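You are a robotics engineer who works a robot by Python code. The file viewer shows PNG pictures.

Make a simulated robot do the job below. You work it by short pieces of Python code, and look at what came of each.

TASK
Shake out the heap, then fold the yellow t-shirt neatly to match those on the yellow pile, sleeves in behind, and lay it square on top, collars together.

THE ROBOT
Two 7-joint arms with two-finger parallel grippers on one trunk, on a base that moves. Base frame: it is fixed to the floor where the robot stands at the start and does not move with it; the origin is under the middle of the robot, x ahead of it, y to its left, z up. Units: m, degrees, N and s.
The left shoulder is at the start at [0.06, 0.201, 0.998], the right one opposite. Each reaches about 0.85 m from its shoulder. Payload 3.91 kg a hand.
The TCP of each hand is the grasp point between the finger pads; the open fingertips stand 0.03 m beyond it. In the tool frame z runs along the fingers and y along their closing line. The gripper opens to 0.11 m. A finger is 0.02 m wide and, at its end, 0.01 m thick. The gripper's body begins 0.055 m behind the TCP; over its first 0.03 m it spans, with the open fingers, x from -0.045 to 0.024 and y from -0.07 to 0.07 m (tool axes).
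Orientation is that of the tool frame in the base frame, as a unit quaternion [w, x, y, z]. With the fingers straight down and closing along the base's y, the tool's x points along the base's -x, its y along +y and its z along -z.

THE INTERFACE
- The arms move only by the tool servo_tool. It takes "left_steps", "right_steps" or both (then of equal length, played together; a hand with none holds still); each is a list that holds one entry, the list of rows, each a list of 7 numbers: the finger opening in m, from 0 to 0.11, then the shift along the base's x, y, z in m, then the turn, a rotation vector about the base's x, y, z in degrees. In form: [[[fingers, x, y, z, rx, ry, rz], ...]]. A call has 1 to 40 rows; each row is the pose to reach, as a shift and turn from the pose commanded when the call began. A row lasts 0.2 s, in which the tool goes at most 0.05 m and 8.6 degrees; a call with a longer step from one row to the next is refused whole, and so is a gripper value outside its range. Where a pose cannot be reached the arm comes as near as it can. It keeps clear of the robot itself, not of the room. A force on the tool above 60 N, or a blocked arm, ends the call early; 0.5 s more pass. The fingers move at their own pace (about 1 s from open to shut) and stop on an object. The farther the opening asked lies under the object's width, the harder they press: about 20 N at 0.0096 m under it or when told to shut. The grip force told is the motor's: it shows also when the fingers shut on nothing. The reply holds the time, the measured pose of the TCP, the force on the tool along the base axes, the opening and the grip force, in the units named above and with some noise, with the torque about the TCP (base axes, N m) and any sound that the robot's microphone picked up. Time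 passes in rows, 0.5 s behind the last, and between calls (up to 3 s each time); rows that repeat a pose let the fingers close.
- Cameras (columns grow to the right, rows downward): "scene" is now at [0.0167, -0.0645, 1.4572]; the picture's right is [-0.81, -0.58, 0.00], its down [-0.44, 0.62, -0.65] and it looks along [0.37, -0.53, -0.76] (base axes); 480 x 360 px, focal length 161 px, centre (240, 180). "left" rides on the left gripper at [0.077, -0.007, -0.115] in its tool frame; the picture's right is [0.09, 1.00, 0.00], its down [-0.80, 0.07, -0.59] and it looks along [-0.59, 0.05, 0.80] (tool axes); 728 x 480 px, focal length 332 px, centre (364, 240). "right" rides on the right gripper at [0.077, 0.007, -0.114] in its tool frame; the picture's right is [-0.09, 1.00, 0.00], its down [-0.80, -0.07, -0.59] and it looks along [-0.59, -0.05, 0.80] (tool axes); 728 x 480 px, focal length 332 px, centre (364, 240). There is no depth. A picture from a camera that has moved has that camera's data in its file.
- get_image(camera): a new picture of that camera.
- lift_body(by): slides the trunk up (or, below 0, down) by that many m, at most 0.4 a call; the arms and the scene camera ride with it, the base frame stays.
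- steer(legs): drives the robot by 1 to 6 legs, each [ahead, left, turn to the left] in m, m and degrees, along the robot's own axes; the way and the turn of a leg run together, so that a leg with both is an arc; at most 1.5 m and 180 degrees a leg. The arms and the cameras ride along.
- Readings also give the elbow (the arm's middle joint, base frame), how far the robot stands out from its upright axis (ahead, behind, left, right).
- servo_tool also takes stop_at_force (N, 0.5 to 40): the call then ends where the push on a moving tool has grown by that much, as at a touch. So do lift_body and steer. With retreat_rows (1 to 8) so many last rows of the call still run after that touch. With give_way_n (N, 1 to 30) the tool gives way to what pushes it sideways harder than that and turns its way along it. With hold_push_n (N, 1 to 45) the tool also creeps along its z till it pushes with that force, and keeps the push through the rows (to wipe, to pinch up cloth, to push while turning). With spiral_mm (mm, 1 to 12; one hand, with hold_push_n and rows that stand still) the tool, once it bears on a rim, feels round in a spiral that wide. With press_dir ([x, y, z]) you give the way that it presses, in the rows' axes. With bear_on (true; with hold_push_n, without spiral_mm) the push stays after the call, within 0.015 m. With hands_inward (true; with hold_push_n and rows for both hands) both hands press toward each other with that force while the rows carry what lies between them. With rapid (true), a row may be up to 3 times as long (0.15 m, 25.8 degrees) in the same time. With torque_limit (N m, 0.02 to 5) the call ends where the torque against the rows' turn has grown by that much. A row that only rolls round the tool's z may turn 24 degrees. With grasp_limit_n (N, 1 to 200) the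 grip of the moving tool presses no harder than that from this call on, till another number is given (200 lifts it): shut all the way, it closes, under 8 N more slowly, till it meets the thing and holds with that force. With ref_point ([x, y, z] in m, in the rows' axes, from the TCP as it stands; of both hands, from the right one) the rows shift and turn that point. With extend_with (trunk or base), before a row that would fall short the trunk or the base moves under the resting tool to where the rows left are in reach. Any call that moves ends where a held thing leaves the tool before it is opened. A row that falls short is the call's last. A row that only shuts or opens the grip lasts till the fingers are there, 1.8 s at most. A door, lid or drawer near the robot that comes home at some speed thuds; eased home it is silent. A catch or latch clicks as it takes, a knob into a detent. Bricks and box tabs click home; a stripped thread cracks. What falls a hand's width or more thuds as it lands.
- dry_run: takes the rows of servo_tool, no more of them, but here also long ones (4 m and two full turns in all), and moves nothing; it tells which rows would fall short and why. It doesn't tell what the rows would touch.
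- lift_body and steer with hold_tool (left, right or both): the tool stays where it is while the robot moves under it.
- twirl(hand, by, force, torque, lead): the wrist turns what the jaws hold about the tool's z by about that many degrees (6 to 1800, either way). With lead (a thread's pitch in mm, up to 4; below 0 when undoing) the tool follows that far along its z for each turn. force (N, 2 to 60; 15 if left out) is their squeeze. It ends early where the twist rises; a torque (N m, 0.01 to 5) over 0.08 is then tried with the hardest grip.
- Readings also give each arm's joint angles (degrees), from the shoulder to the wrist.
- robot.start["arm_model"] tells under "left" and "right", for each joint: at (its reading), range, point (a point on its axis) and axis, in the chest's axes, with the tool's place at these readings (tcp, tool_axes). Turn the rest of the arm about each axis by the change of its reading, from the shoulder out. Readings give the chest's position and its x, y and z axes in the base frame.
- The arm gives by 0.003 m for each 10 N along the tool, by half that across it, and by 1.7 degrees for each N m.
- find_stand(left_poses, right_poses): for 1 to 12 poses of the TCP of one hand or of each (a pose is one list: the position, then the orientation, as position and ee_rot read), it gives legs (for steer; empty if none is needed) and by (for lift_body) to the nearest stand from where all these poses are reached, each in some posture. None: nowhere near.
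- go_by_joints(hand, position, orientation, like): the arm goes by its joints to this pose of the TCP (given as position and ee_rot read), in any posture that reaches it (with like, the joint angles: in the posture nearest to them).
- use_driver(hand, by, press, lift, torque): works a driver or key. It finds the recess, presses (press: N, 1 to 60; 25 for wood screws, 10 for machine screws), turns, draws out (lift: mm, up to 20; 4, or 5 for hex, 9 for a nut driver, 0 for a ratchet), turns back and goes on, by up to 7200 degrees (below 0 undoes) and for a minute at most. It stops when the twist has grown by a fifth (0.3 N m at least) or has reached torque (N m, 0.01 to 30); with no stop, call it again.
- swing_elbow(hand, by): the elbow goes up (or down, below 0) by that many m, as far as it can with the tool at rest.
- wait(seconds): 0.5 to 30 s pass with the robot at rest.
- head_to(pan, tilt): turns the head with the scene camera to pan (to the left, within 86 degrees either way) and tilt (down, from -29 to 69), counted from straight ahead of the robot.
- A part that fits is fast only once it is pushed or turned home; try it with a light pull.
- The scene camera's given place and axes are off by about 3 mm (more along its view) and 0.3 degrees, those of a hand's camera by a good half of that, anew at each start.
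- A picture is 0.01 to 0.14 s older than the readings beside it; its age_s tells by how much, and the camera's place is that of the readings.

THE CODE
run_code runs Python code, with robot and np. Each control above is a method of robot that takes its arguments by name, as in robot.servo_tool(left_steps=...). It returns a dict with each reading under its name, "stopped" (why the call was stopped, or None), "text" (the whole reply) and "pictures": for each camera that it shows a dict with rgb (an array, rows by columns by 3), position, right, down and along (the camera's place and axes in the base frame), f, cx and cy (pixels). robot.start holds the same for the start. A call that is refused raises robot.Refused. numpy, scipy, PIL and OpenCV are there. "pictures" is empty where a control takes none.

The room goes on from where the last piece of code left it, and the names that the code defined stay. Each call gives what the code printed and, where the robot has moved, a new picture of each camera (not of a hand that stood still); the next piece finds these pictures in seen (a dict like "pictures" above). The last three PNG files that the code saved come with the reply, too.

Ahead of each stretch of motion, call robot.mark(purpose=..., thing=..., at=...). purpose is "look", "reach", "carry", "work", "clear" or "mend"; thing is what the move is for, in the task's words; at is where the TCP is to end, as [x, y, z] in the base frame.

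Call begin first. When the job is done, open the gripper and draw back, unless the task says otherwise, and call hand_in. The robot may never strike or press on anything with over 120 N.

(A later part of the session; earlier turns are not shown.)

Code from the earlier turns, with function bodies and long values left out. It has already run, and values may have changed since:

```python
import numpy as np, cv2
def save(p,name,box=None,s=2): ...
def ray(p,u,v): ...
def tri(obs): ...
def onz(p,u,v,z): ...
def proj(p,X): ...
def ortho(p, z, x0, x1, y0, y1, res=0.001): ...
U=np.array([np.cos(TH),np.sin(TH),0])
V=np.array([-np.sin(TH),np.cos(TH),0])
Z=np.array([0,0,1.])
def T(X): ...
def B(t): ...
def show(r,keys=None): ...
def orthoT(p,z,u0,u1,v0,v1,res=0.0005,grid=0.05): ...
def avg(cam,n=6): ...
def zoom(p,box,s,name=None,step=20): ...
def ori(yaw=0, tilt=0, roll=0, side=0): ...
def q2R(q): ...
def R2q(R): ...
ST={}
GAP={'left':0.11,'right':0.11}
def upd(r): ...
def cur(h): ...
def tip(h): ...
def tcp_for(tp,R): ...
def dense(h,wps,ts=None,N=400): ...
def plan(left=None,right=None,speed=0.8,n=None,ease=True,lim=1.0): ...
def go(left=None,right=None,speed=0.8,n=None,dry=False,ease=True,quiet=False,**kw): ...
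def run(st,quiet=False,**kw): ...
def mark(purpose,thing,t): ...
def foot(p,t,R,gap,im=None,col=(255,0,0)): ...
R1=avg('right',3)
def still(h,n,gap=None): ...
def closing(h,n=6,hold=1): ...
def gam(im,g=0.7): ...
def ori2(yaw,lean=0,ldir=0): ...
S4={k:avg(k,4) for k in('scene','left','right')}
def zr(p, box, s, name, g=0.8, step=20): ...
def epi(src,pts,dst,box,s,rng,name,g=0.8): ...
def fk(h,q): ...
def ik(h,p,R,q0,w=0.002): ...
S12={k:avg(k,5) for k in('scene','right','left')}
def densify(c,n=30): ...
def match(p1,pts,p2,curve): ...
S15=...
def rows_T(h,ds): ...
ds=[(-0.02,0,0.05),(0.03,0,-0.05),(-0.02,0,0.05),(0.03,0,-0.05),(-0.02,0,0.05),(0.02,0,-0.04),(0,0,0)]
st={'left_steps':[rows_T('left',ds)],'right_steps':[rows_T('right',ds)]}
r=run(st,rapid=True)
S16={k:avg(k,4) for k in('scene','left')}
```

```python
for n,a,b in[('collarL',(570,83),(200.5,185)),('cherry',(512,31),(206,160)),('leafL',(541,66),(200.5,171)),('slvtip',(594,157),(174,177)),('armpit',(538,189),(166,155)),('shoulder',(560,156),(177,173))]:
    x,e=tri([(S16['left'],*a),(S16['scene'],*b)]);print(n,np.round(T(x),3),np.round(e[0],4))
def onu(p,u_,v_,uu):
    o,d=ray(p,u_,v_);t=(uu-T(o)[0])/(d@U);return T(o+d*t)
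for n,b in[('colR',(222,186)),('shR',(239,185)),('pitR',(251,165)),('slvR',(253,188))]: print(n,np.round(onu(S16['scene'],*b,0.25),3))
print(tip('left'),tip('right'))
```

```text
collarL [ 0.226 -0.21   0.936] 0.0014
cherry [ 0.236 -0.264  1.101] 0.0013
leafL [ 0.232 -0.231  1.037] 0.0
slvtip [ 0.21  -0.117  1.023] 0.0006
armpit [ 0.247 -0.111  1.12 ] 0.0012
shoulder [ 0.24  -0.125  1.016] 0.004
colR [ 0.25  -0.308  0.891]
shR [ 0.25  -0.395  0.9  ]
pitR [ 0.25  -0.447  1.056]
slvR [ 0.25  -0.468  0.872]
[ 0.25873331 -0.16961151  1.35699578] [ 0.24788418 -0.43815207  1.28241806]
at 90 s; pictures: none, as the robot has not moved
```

```python
def W(tp,R,g=None): return (tcp_for(np.array(tp,float),R),R,g)
vl,vr=-0.178,-0.462
wl1=[W([0.42,vl,1.32],ori2(50,48,-40)),W([0.54,vl,1.245],ori2(40,52,-32)),W([0.50,vl,1.18],ori2(40,50,-38)),W([0.37,vl,1.14],ori2(35,45,-50))]
wr1=[W([0.42,vr,1.29],ori(58,76,0)),W([0.54,vr,1.225],ori(50,78,0)),W([0.505,vr,1.16],ori(55,75,0)),W([0.38,vr,1.122],ori(65,68,-15))]
wl2=[W([0.22,vl,1.0],ori2(20,42,-70)),W([0.10,vl,0.87],ori2(5,38,-85)),W([0.05,vl,0.82],ori2(0,36,-90))]
wr2=[W([0.235,vr,0.99],ori2(125,52,75)),W([0.12,vr,0.868],ori2(165,40,85)),W([0.07,vr,0.82],ori2(178,36,90))]
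d=go(left=wl1+wl2,right=wr1+wr2,dry=True)
```

```text
29 rows: every row is in reach
at 90 s; pictures: scene
```

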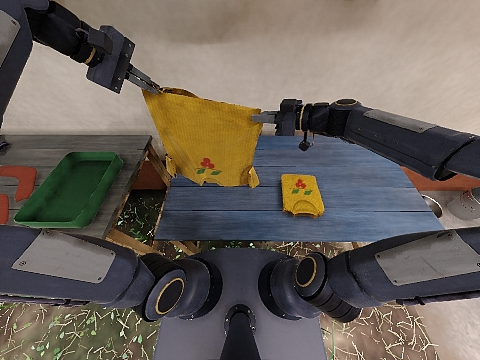

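```python
mark('work','yellow t-shirt',wr2[-1][0])
r=go(left=wl1+wl2[:1],right=wr1+wr2[:1],speed=0.8)
S17={k:avg(k,3) for k in('scene','left','right')}
zoom(S17['scene'],(150,130,290,215),9,'a.png',10);
```

```text
t 95.0 stopped None
left T [ 0.2141 -0.1594  1.0219] q [0.007, -0.021, 0.933, -0.358] F [1.2, -1.3, -0.1] gap 0.0026 gf 19.9 j [12.0, 25.0, -13.0, 107.0, 38.7, 50.8, -31.9] elb [-0.041 -0.065  1.407]
right T [ 0.2293 -0.4854  1.0087] q [-0.439, 0.724, -0.531, -0.028] F [-0.1, 0.4, -0.6] gap 0.0026 gf 15.6 j [35.1, 40.9, 38.2, 111.5, 18.5, 25.6, -149.9] elb [ 0.003 -0.809  1.326]
["left joints allow a turn about the tool's z of: [220.0, -220.0]", "right joints allow a turn about the tool's z of: [360.0, -90.0]"]
at 95 s; pictures: scene, right, left, a.png
```

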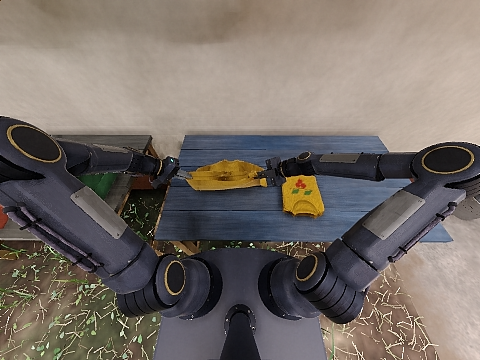

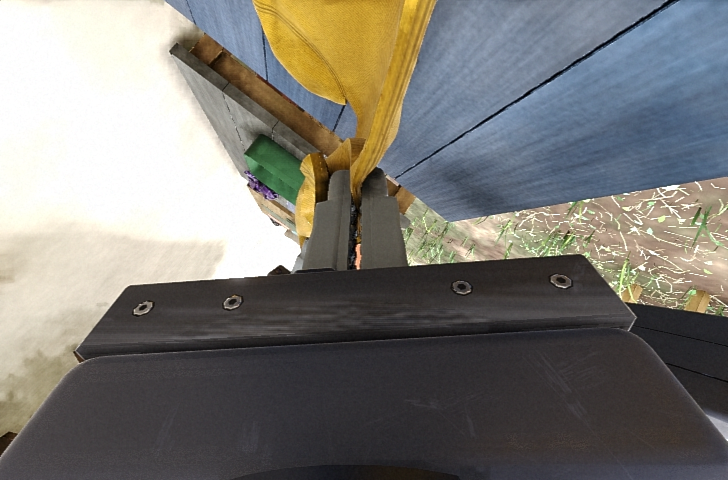

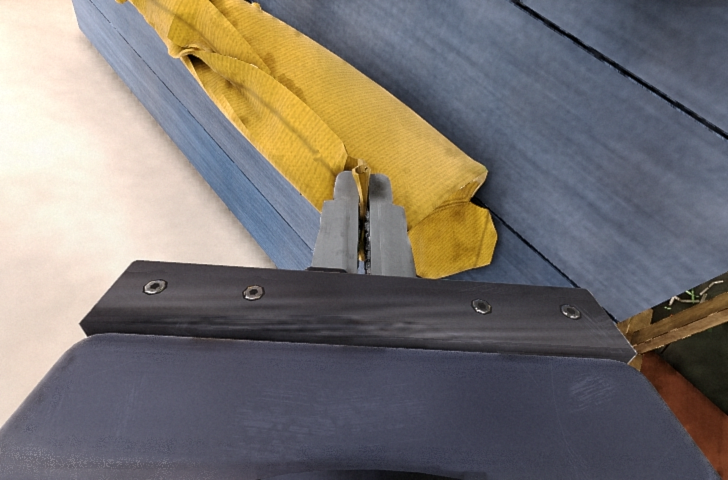

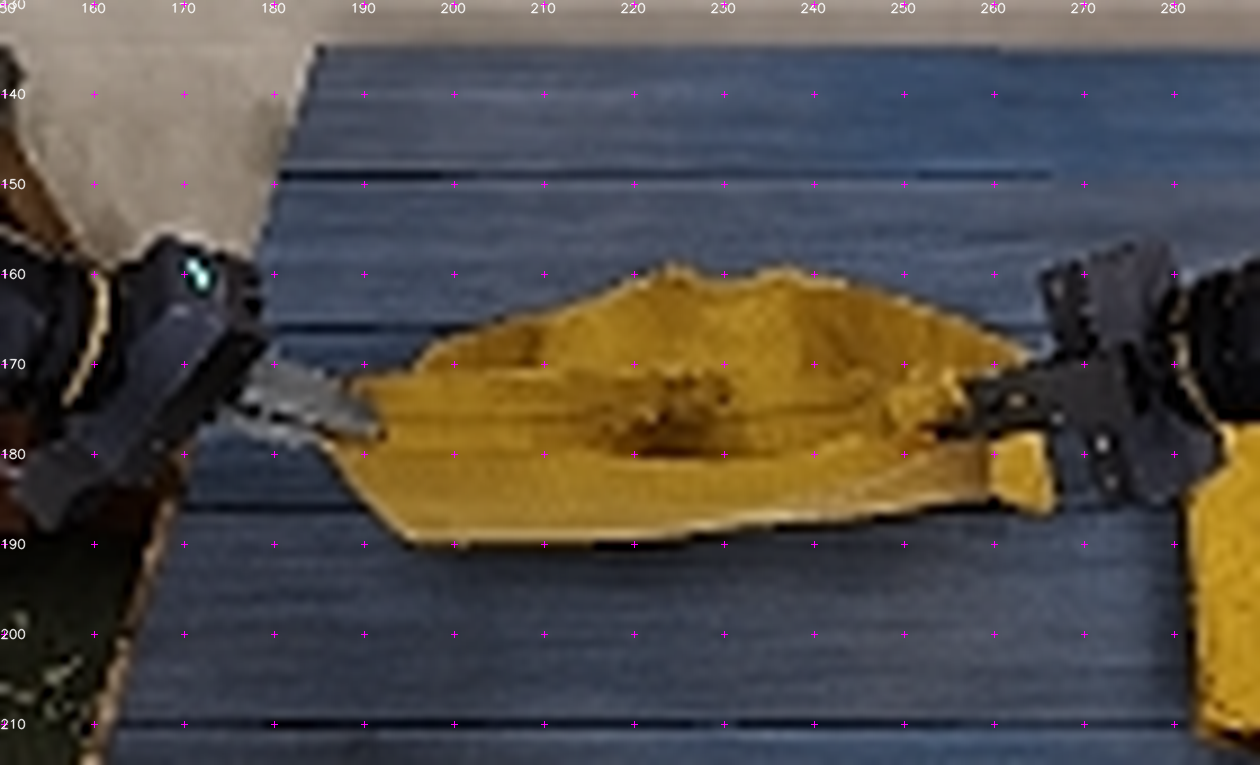

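```python
r=go(left=wl2[1:],right=wr2[1:],speed=0.7)
S18={k:avg(k,4) for k in('scene','left','right')}
save(orthoT(S18['scene'],0.80,-0.05,0.6,-0.7,0.02,0.0006),'a.png',s=1)
```

```text
t 97.5 stopped None
left T [ 0.0499 -0.1599  0.8451] q [-0.049, 0.146, 0.939, -0.308] F [0.5, -1.1, 0.5] gap 0.0026 gf 20.3 j [33.1, 43.2, -7.8, 124.4, 38.8, 29.0, -76.3] elb [0.013 0.004 1.318]
right T [ 0.0694 -0.4791  0.8442] q [-0.307, 0.937, -0.164, 0.041] F [0.2, 0.2, -0.4] gap 0.0026 gf 15.6 j [25.7, 56.2, 17.5, 130.3, -41.6, -1.4, -151.3] elb [ 0.074 -0.78   1.265]
["left joints allow a turn about the tool's z of: [190.0, -280.0]", "right joints allow a turn about the tool's z of: [360.0, -70.0]"]
at 98 s; pictures: scene, right, left, a.png
```

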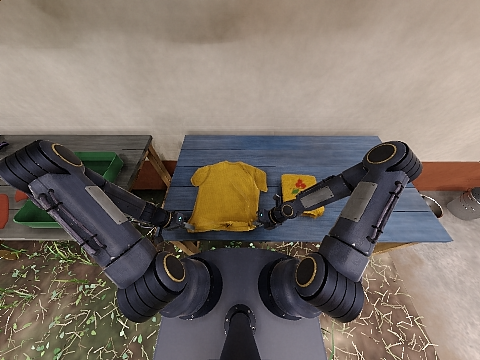

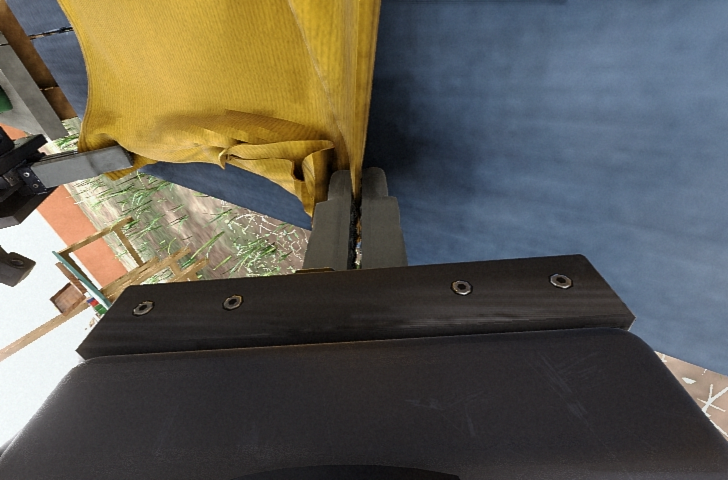

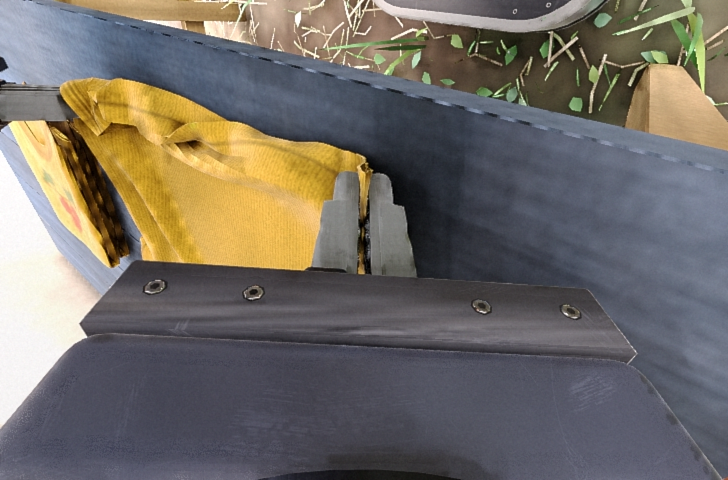

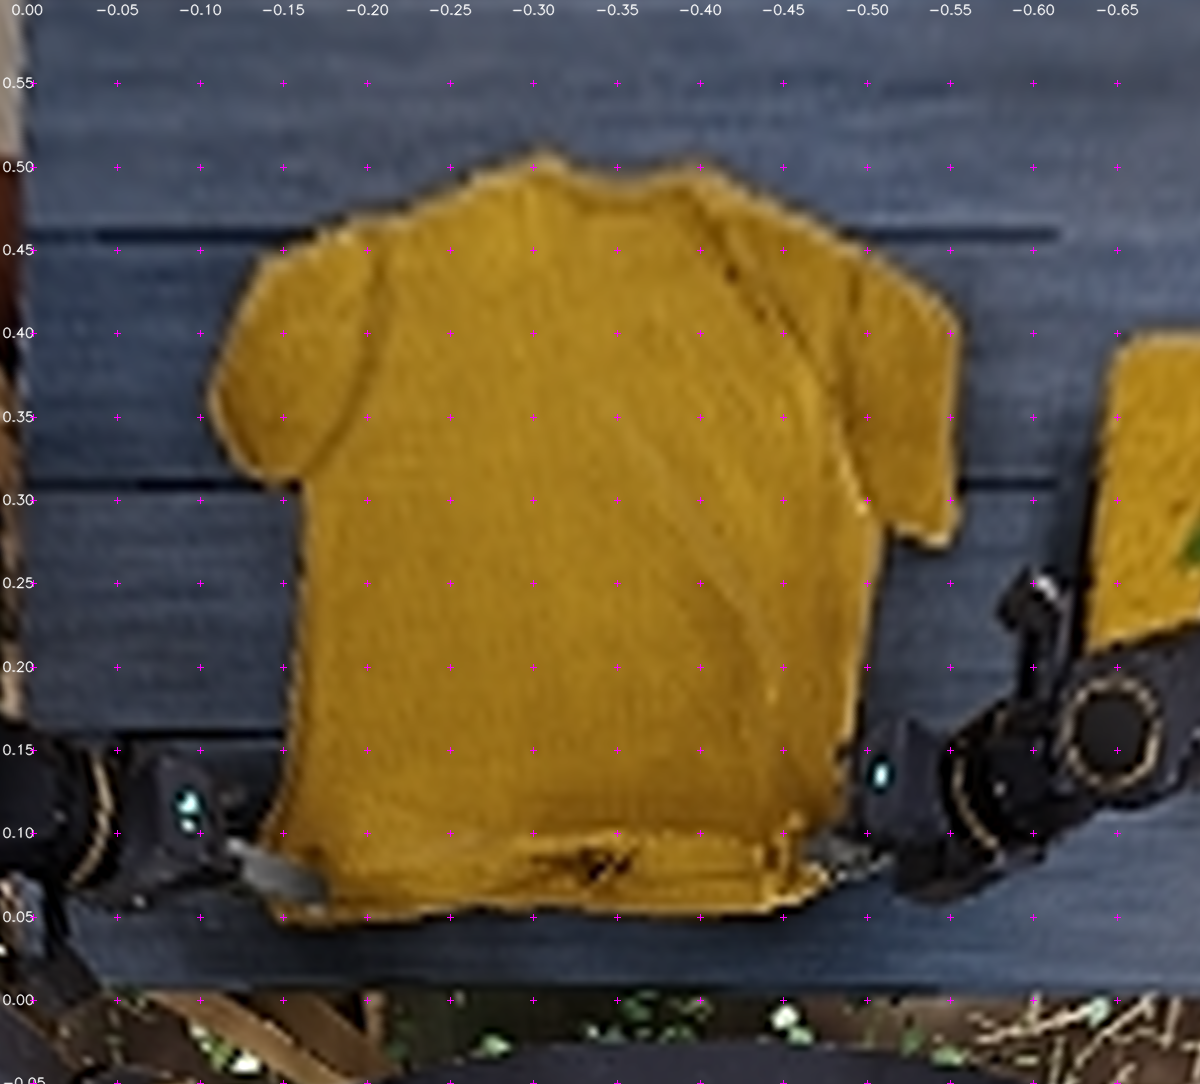

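```python
Rl=cur('left')[1];Rr=cur('right')[1]
mark('work','yellow t-shirt',[0.035,-0.475,0.833])
r=go(left=[W([0.04,-0.178,0.812],Rl)],right=[W([0.068,-0.456,0.809],Rr)],n=2,quiet=True)
r=go(right=[W([0.066,-0.456,0.809],Rr,0.012),W([0.035,-0.456,0.809],Rr,0.012)],n=5)
S19={k:avg(k,3) for k in('scene','left','right')}
zoom(S19['left'],(0,40,400,270),3.4,'a.png');
```

```text
["left joints allow a turn about the tool's z of: [190.0, -280.0]", "right joints allow a turn about the tool's z of: [360.0, -70.0]"]
t 100.1 stopped None
left T [ 0.0399 -0.1599  0.8361] q [-0.049, 0.146, 0.939, -0.308] F [0.6, -1.1, 0.5] gap 0.0026 gf 20.6 j [35.7, 44.6, -6.7, 125.2, 39.5, 26.9, -79.0] elb [0.013 0.013 1.309]
right T [ 0.036  -0.4735  0.8339] q [-0.305, 0.938, -0.161, 0.043] F [1.4, -1.0, 1.2] gap 0.0116 gf 0.1 j [18.8, 58.4, 8.6, 135.1, -40.6, -12.6, -152.3] elb [ 0.094 -0.748  1.265]
["right joints allow a turn about the tool's z of: [130.0, -100.0]"]
at 100 s; pictures: scene, right, left, a.png
```

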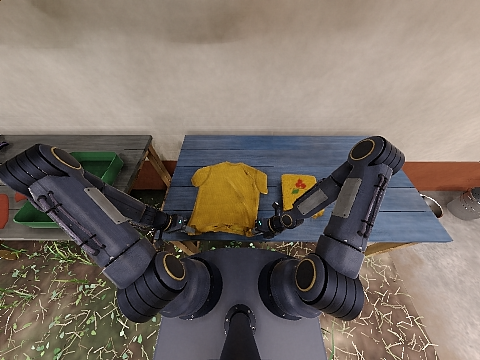

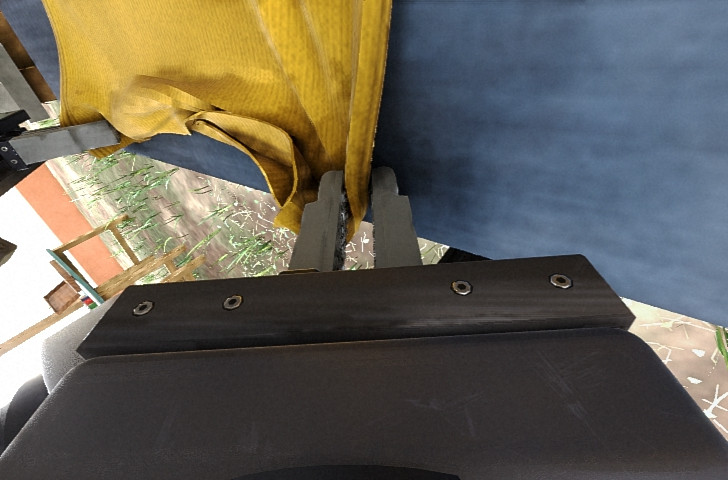

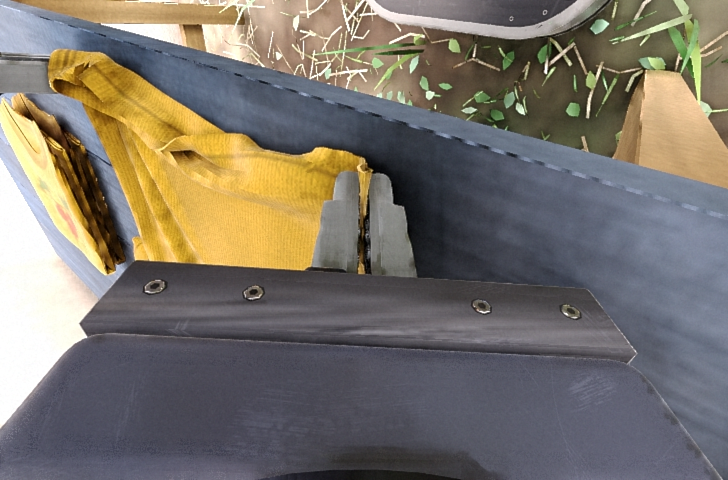

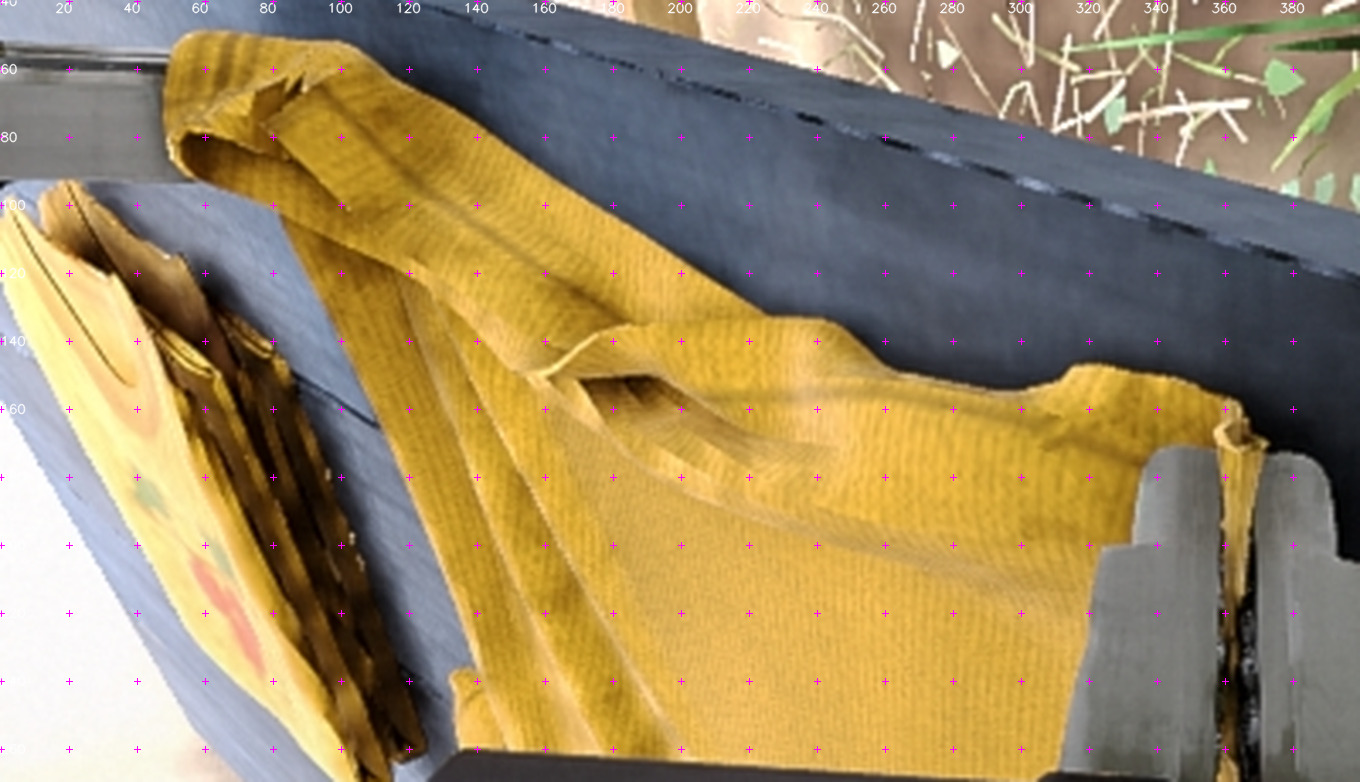

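```python
Rr=cur('right')[1]
mark('mend','yellow t-shirt',[0.02,-0.49,0.93])
r=go(right=[W([0.04,-0.462,0.825],Rr,0.04),W([0.025,-0.46,0.86],ori2(170,28,85),0.045),W([0.02,-0.47,0.90],ori2(160,20,80),0.045)],n=6)
S20={k:avg(k,3) for k in('scene','left','right')}
zoom(S20['left'],(0,40,400,270),3.4,'a.png');
save(orthoT(S20['scene'],0.80,-0.05,0.6,-0.7,0.02,0.0006),'b.png',s=1)
```

```text
t 101.8 stopped None
left T [ 0.0399 -0.1597  0.836 ] q [-0.049, 0.146, 0.939, -0.308] F [0.5, -1.0, 0.2] gap 0.0026 gf 20.0 j [35.6, 44.7, -6.7, 125.1, 39.5, 27.0, -79.0] elb [0.013 0.013 1.308]
right T [ 0.0173 -0.4792  0.9282] q [-0.172, 0.932, -0.317, 0.026] F [-0.2, -0.1, -0.3] gap 0.0442 gf 0.0 j [-16.9, 32.4, -2.9, 146.1, -12.2, -1.8, -133.8] elb [-0.006 -0.65   1.416]
["right joints allow a turn about the tool's z of: [360.0, -110.0]"]
at 102 s; pictures: scene, right, a.png, b.png
```

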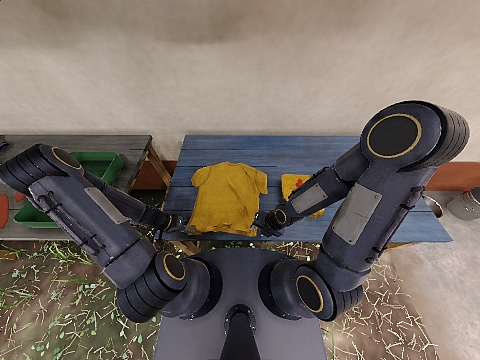

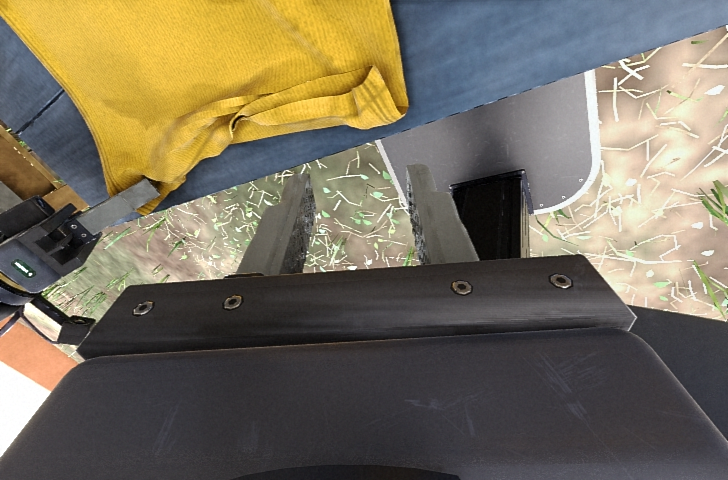

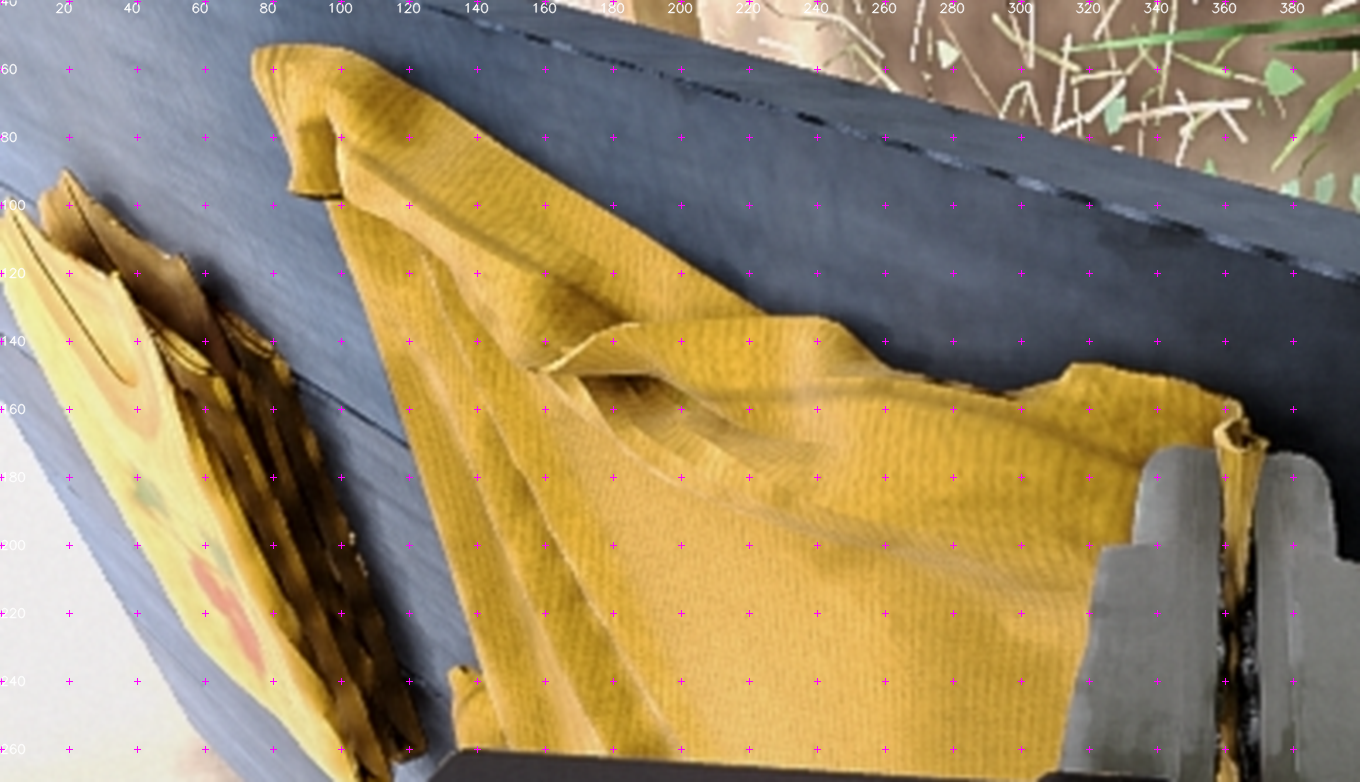

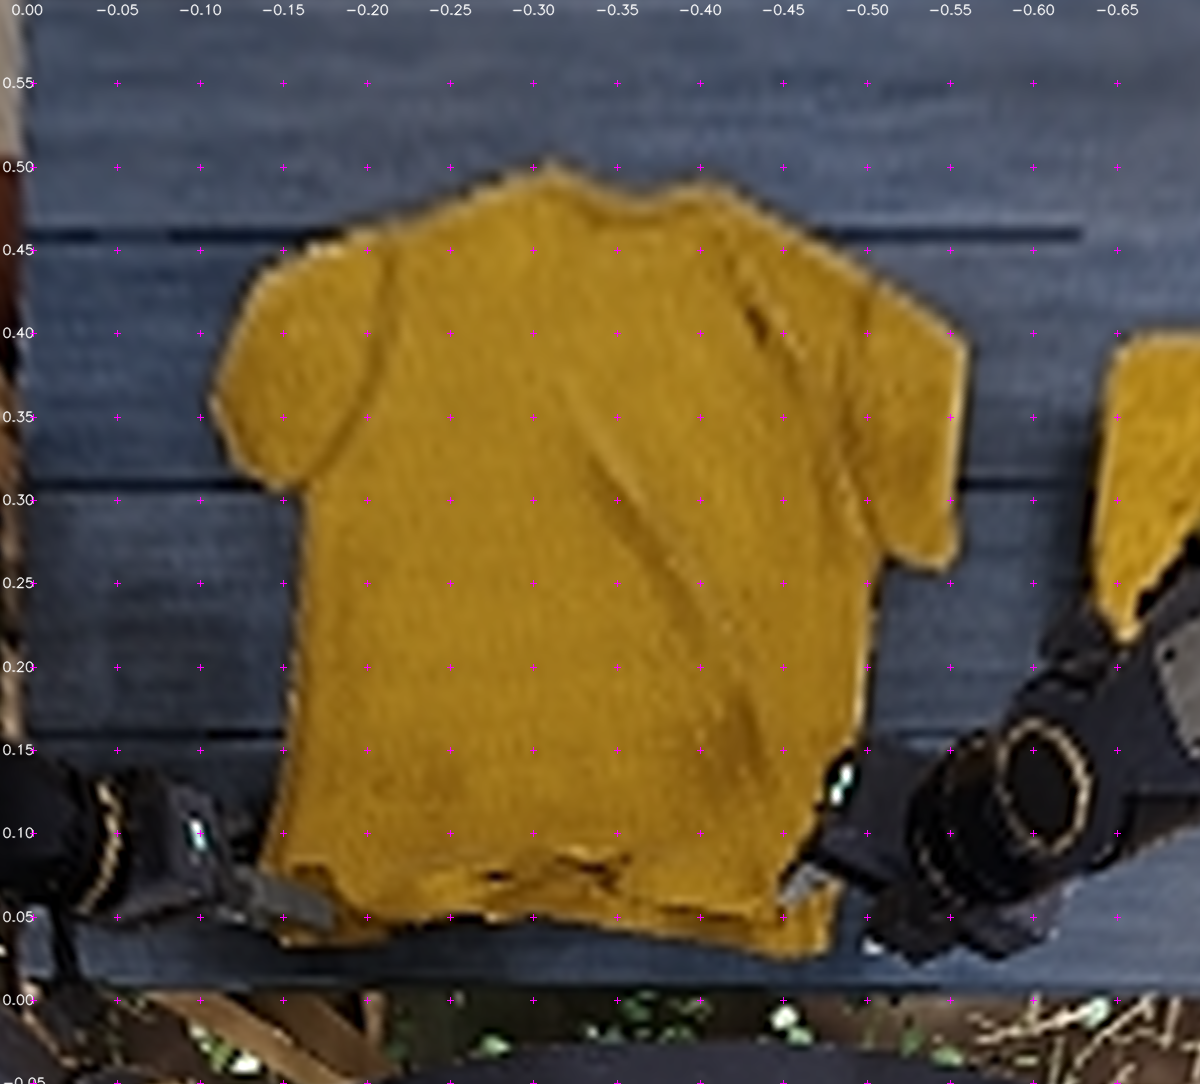

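```python
zoom(S20['right'],(200,30,430,160),6,'a.png',10);
save(orthoT(S20['right'],0.805,-0.02,0.2,-0.55,-0.12,0.0003,0.02),'b.png',s=1)
for a,b in[((373,66),(85,95)),((373,66),(100,97)),((364,68),(100,97)),((408,108),(76,55)),((232,128),(160,150)),((350,92),(100,98))]:
    x,e=tri([(S20['right'],*a),(S20['left'],*b)]);print(a,b,np.round(T(x),3),np.round(e[0],4))
```

```text
(373, 66) (85, 95) [ 0.057 -0.467  0.823] 0.0036
(373, 66) (100, 97) [ 0.058 -0.463  0.814] 0.0021
(364, 68) (100, 97) [ 0.058 -0.458  0.816] 0.0034
(408, 108) (76, 55) [ 0.027 -0.475  0.816] 0.0023
(232, 128) (160, 150) [ 0.064 -0.342  0.828] 0.0008
(350, 92) (100, 98) [ 0.052 -0.444  0.82 ] 0.0003
at 102 s; pictures: a.png, b.png
```

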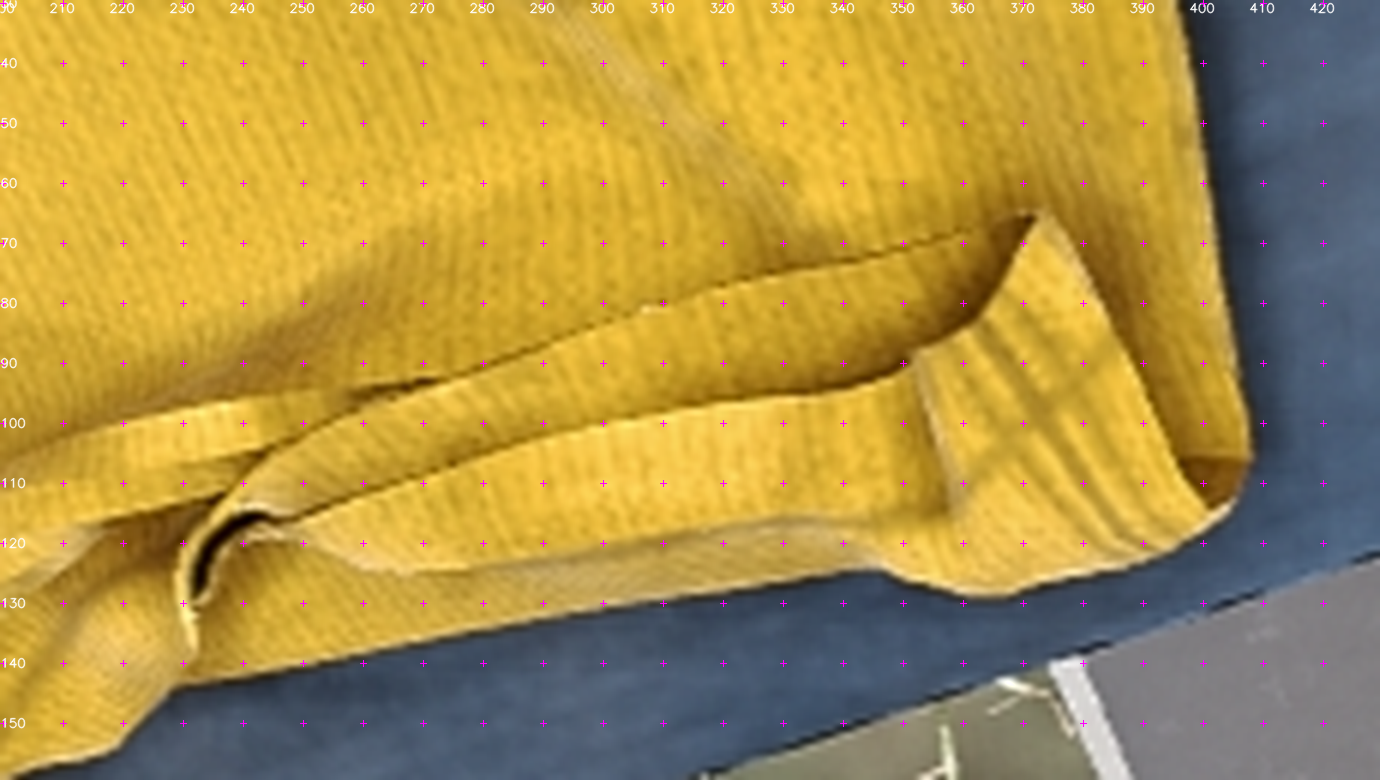

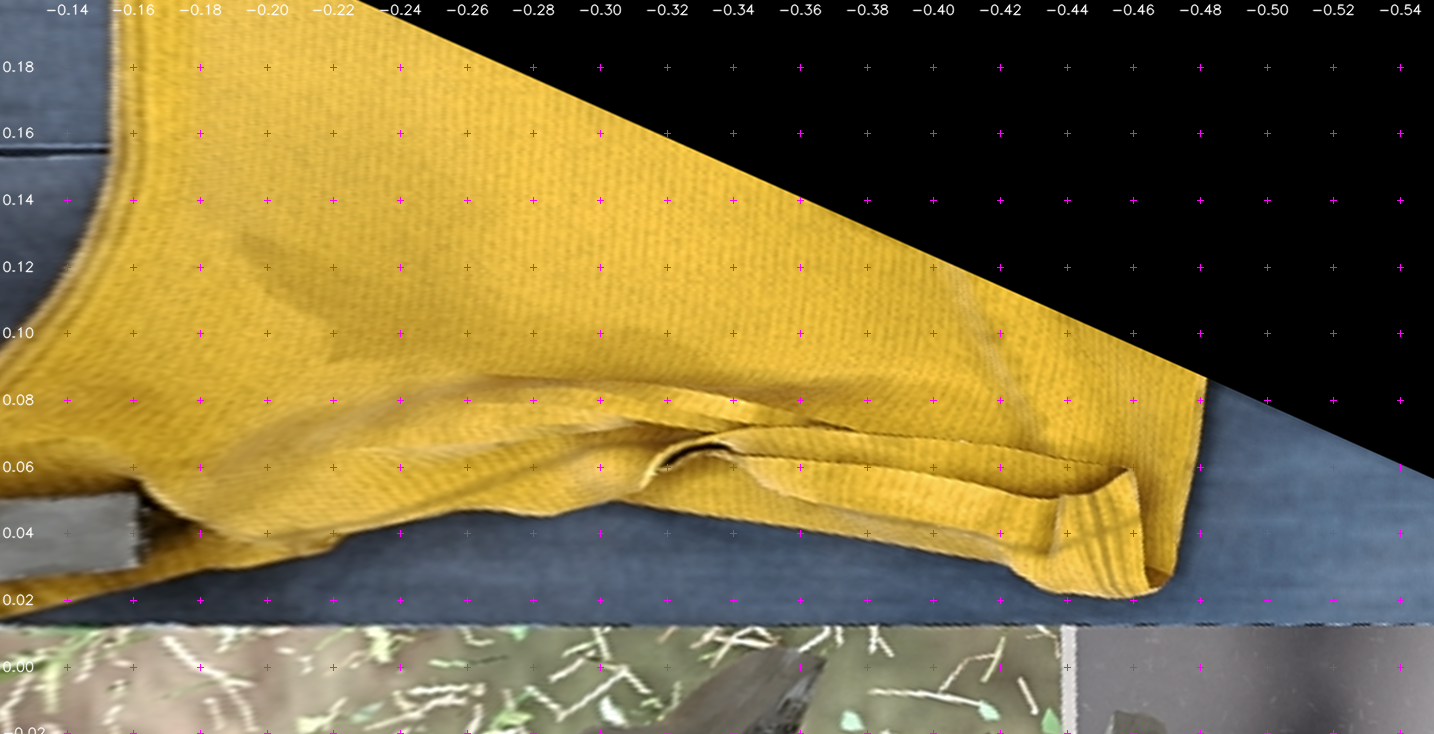

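```python
Rf=ori2(90,35,180)
wr=[W([0.07,-0.456,0.885],ori2(115,25,170),0.04),W([0.062,-0.454,0.835],Rf,0.04),W([0.052,-0.454,0.8205],Rf,0.04),W([0.03,-0.454,0.8205],Rf,0.04)]
d=go(right=wr,dry=True)
q=np.array(ST['right_joint angles'])
for w_ in wr:
    q,e=ik('right',np.array(w_[0]),w_[1],q);print(np.round(q),round(e,2),np.round(fk('right',q)[2][[3,5]],3))
```

```text
15 rows: every row is in reach
[-26.  50. -11. 111.   3.  48. -96.] 0.0 [[ 0.054 -0.567  1.373]
 [ 0.168 -0.473  1.098]]
[-28.  65. -16. 101.  10.  56. -76.] 0.0 [[ 0.091 -0.515  1.315]
 [ 0.197 -0.454  1.027]]
[-27.  66. -16. 102.  10.  53. -77.] 0.0 [[ 0.096 -0.511  1.306]
 [ 0.187 -0.454  1.013]]
[-28.  66. -15. 106.  11.  50. -76.] 0.0 [[ 0.092 -0.51   1.311]
 [ 0.165 -0.454  1.013]]
at 102 s; pictures: scene
```

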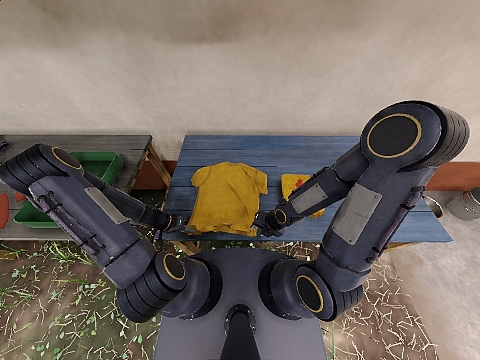

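```python
mark('mend','yellow t-shirt',wr[-1][0])
r=go(right=wr[:3],speed=0.9,quiet=True)
r=go(right=wr[3:],n=2)
S21={k:avg(k,2) for k in('left','right')}
zoom(S21['left'],(0,20,300,200),4,'a.png');
```

```text
["right joints allow a turn about the tool's z of: [290.0, -150.0]"]
t 106.1 stopped None
left T [ 0.0399 -0.1594  0.836 ] q [-0.049, 0.146, 0.939, -0.308] F [0.6, -1.1, 0.3] gap 0.0026 gf 20.2 j [35.5, 44.3, -6.8, 125.4, 39.4, 27.1, -78.9] elb [0.012 0.013 1.309]
right T [ 0.0472 -0.4533  0.8451] q [-0.18, -0.563, 0.77, 0.241] F [0.4, 0.3, 0.7] gap 0.0413 gf 0.0 j [-31.4, 66.0, -18.2, 106.4, 14.6, 50.1, -79.1] elb [ 0.084 -0.498  1.313]
["right joints allow a turn about the tool's z of: [290.0, -160.0]"]
at 106 s; pictures: scene, right, a.png
```

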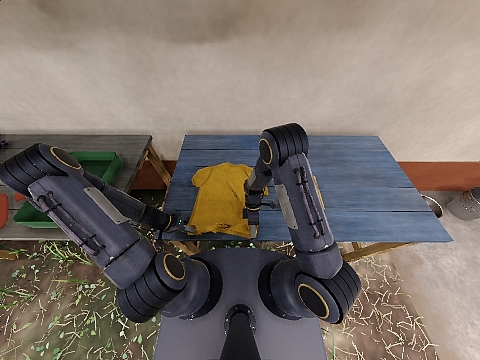

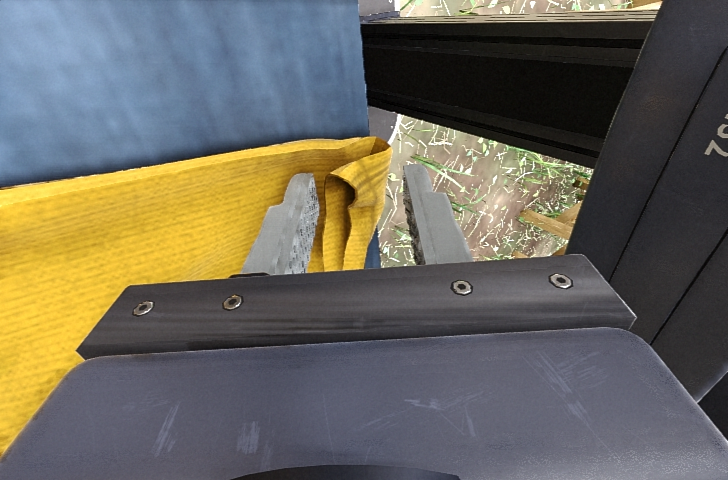

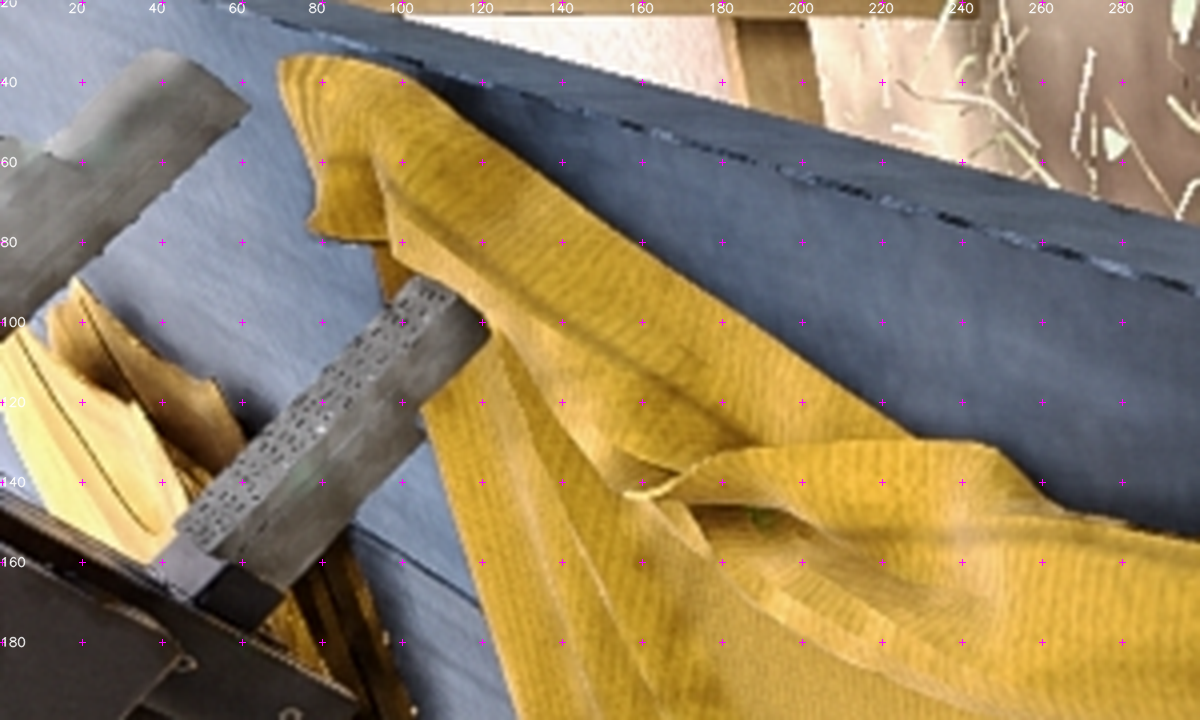

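```python
def rowsG(ds): return [[g,*map(float,d[0]*U+d[1]*V+d[2]*Z),0,0,0] for g,d in ds]
r=run({'right_steps':[rowsG([(0.027,(-0.001,0,0.001)),(0.016,(-0.002,0,-0.002)),(0.012,(-0.004,0,-0.005)),(0.0,(-0.005,0,-0.0065)),(0.0,(-0.005,0,-0.0065))])]})
S22={k:avg(k,2) for k in('left','right')}
zoom(S22['left'],(0,0,300,180),4,'a.png');
```

```text
t 107.4 stopped None
left T [ 0.0399 -0.1594  0.836 ] q [-0.049, 0.146, 0.939, -0.308] F [0.8, -1.1, 0.1] gap 0.0026 gf 20.3 j [35.5, 44.3, -6.8, 125.4, 39.4, 27.1, -78.9] elb [0.012 0.013 1.309]
right T [ 0.0419 -0.4545  0.8376] q [-0.177, -0.563, 0.769, 0.243] F [0.2, -0.1, 0.3] gap 0.0023 gf 20.1 j [-30.6, 66.9, -17.7, 107.0, 14.8, 48.4, -79.7] elb [ 0.088 -0.498  1.308]
["right joints allow a turn about the tool's z of: [290.0, -160.0]"]
at 107 s; pictures: scene, right, a.png
```

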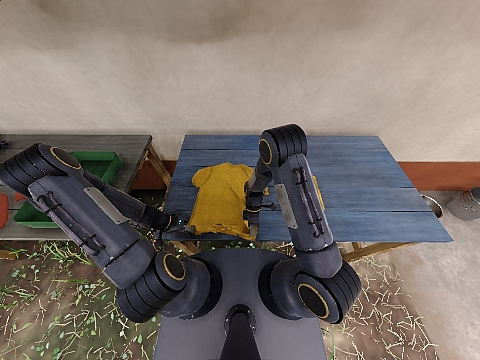

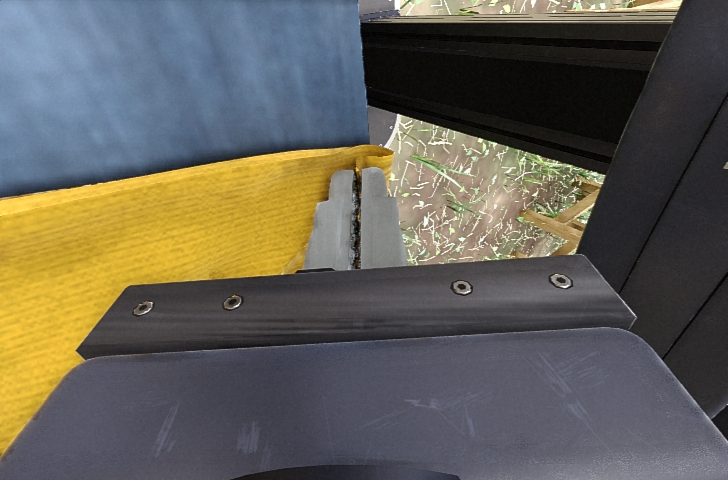

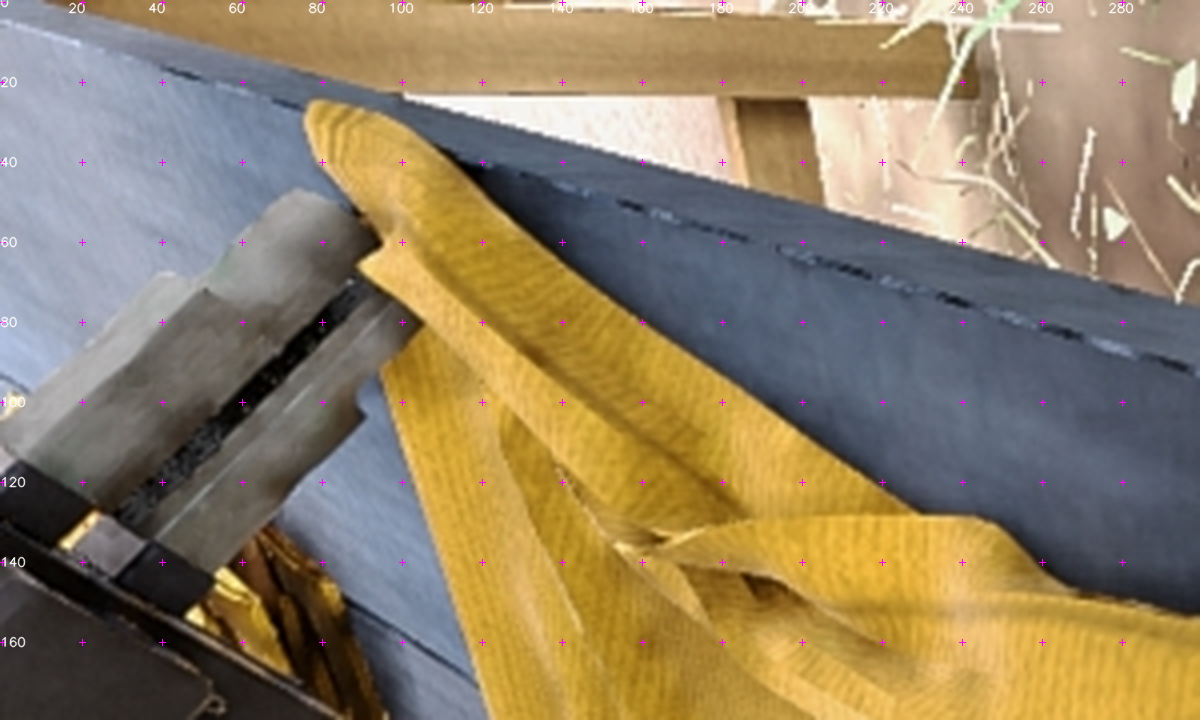

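```python
vl,vr=-0.180,-0.473
wl=[W([0.06,vl,0.90],ori2(5,38,-85)),W([0.17,vl,1.06],ori2(20,42,-70)),W([0.37,vl,1.21],ori2(35,45,-50)),W([0.54,vl,1.26],ori2(40,52,-32))]
wr=[W([0.045,-0.465,0.91],ori2(90,15,170)),W([0.165,vr,1.068],ori2(85,15,50)),W([0.365,vr,1.22],ori2(80,38,35)),W([0.54,vr,1.27],ori2(75,55,22))]
d=go(left=wl,right=wr,dry=True)
if 'every row' in d['text']:
    mark('mend','yellow t-shirt',wr[-1][0])
    r=go(left=wl,right=wr,speed=0.8)
    S23={k:avg(k,3) for k in('scene',)}
    zoom(S23['scene'],(160,80,290,180),9,'a.png',10);
    print(tip('left'),tip('right'))
```

```text
20 rows: every row is in reach
t 112.3 stopped None
left T [ 0.5206 -0.1678  1.2779] q [0.213, -0.175, 0.883, -0.38] F [1.8, 0.1, -1.5] gap 0.0026 gf 20.2 j [-1.8, 50.5, -13.5, 24.1, 25.1, 64.5, 26.6] elb [ 0.081 -0.133  1.334]
right T [ 0.5183 -0.482   1.287 ] q [0.419, -0.426, 0.779, -0.192] F [0.1, 0.1, -0.8] gap 0.0023 gf 19.7 j [-26.1, 48.8, -30.1, 41.6, 22.0, 43.4, -77.5] elb [ 0.049 -0.573  1.377]
["left joints allow a turn about the tool's z of: [200.0, -150.0]", "right joints allow a turn about the tool's z of: [260.0, -110.0]"]
[ 0.54053035 -0.18028584  1.2592852 ] [ 0.54106595 -0.47300324  1.26973605]
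at 112 s; pictures: scene, right, left, a.png
```

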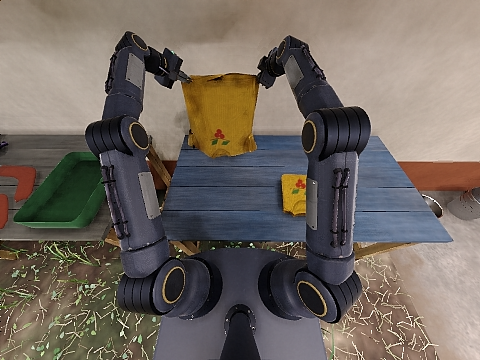

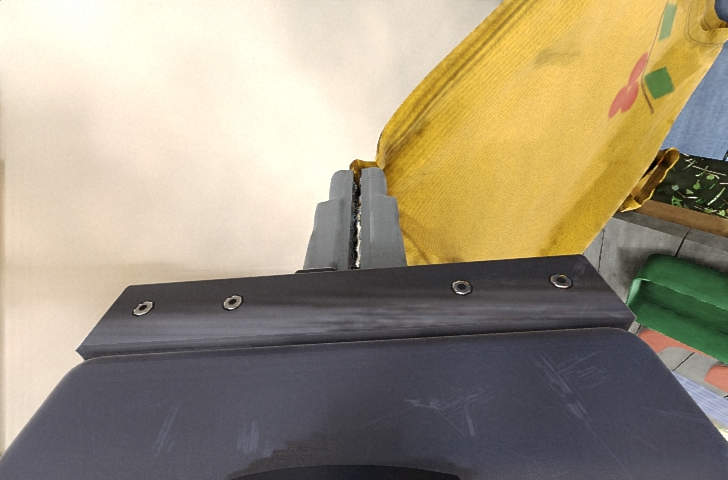

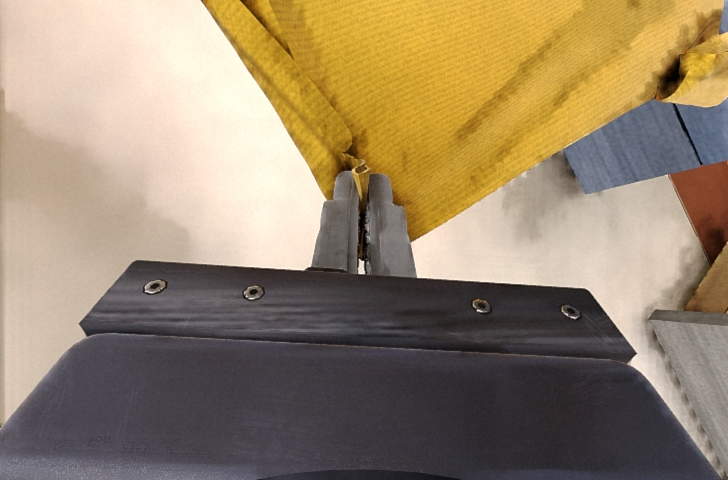

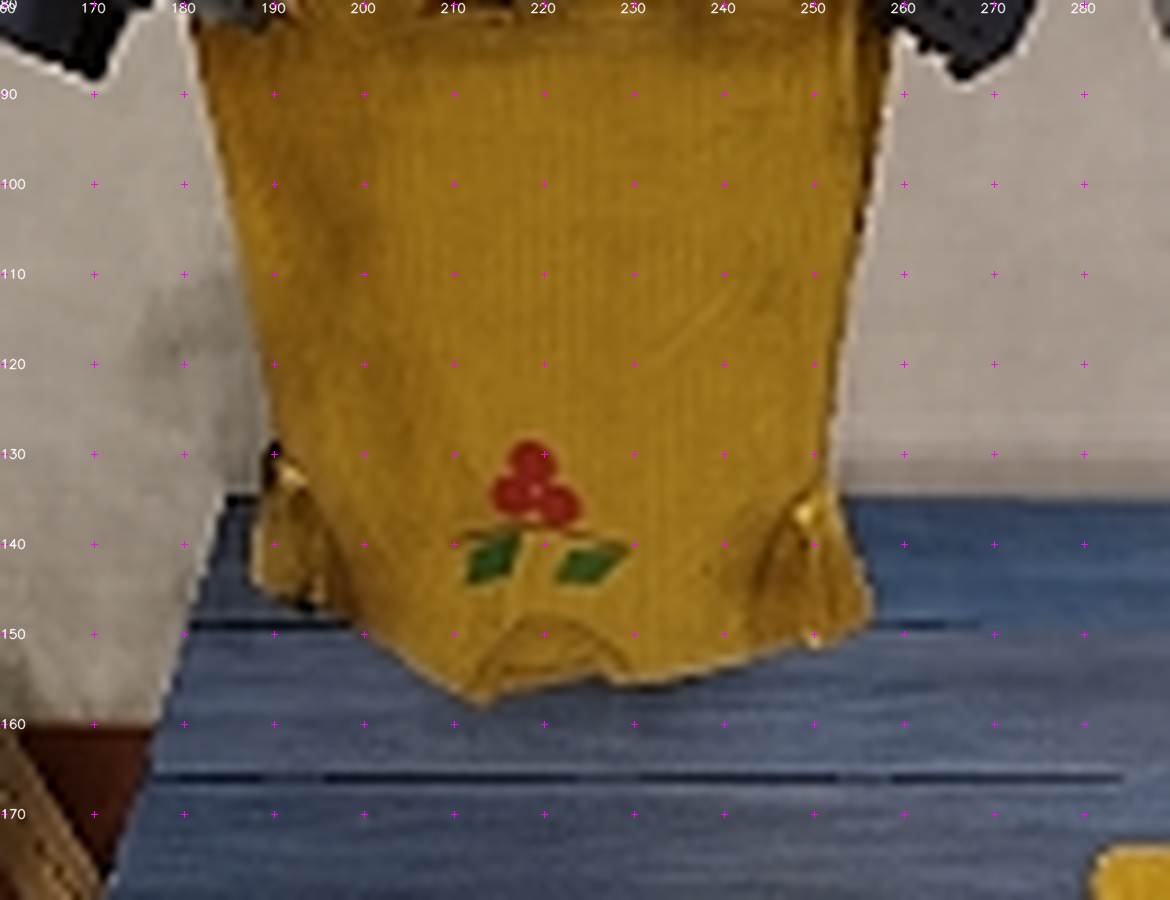

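```python
q=dict(S23['scene']);q['rgb']=gam(q['rgb'],0.75);zoom(q,(170,60,280,100),12,'a.png',10);
a=avg('left',3);zoom(a,(180,0,460,240),4,'b.png');
```

```text
at 115 s; pictures: a.png, b.png
```

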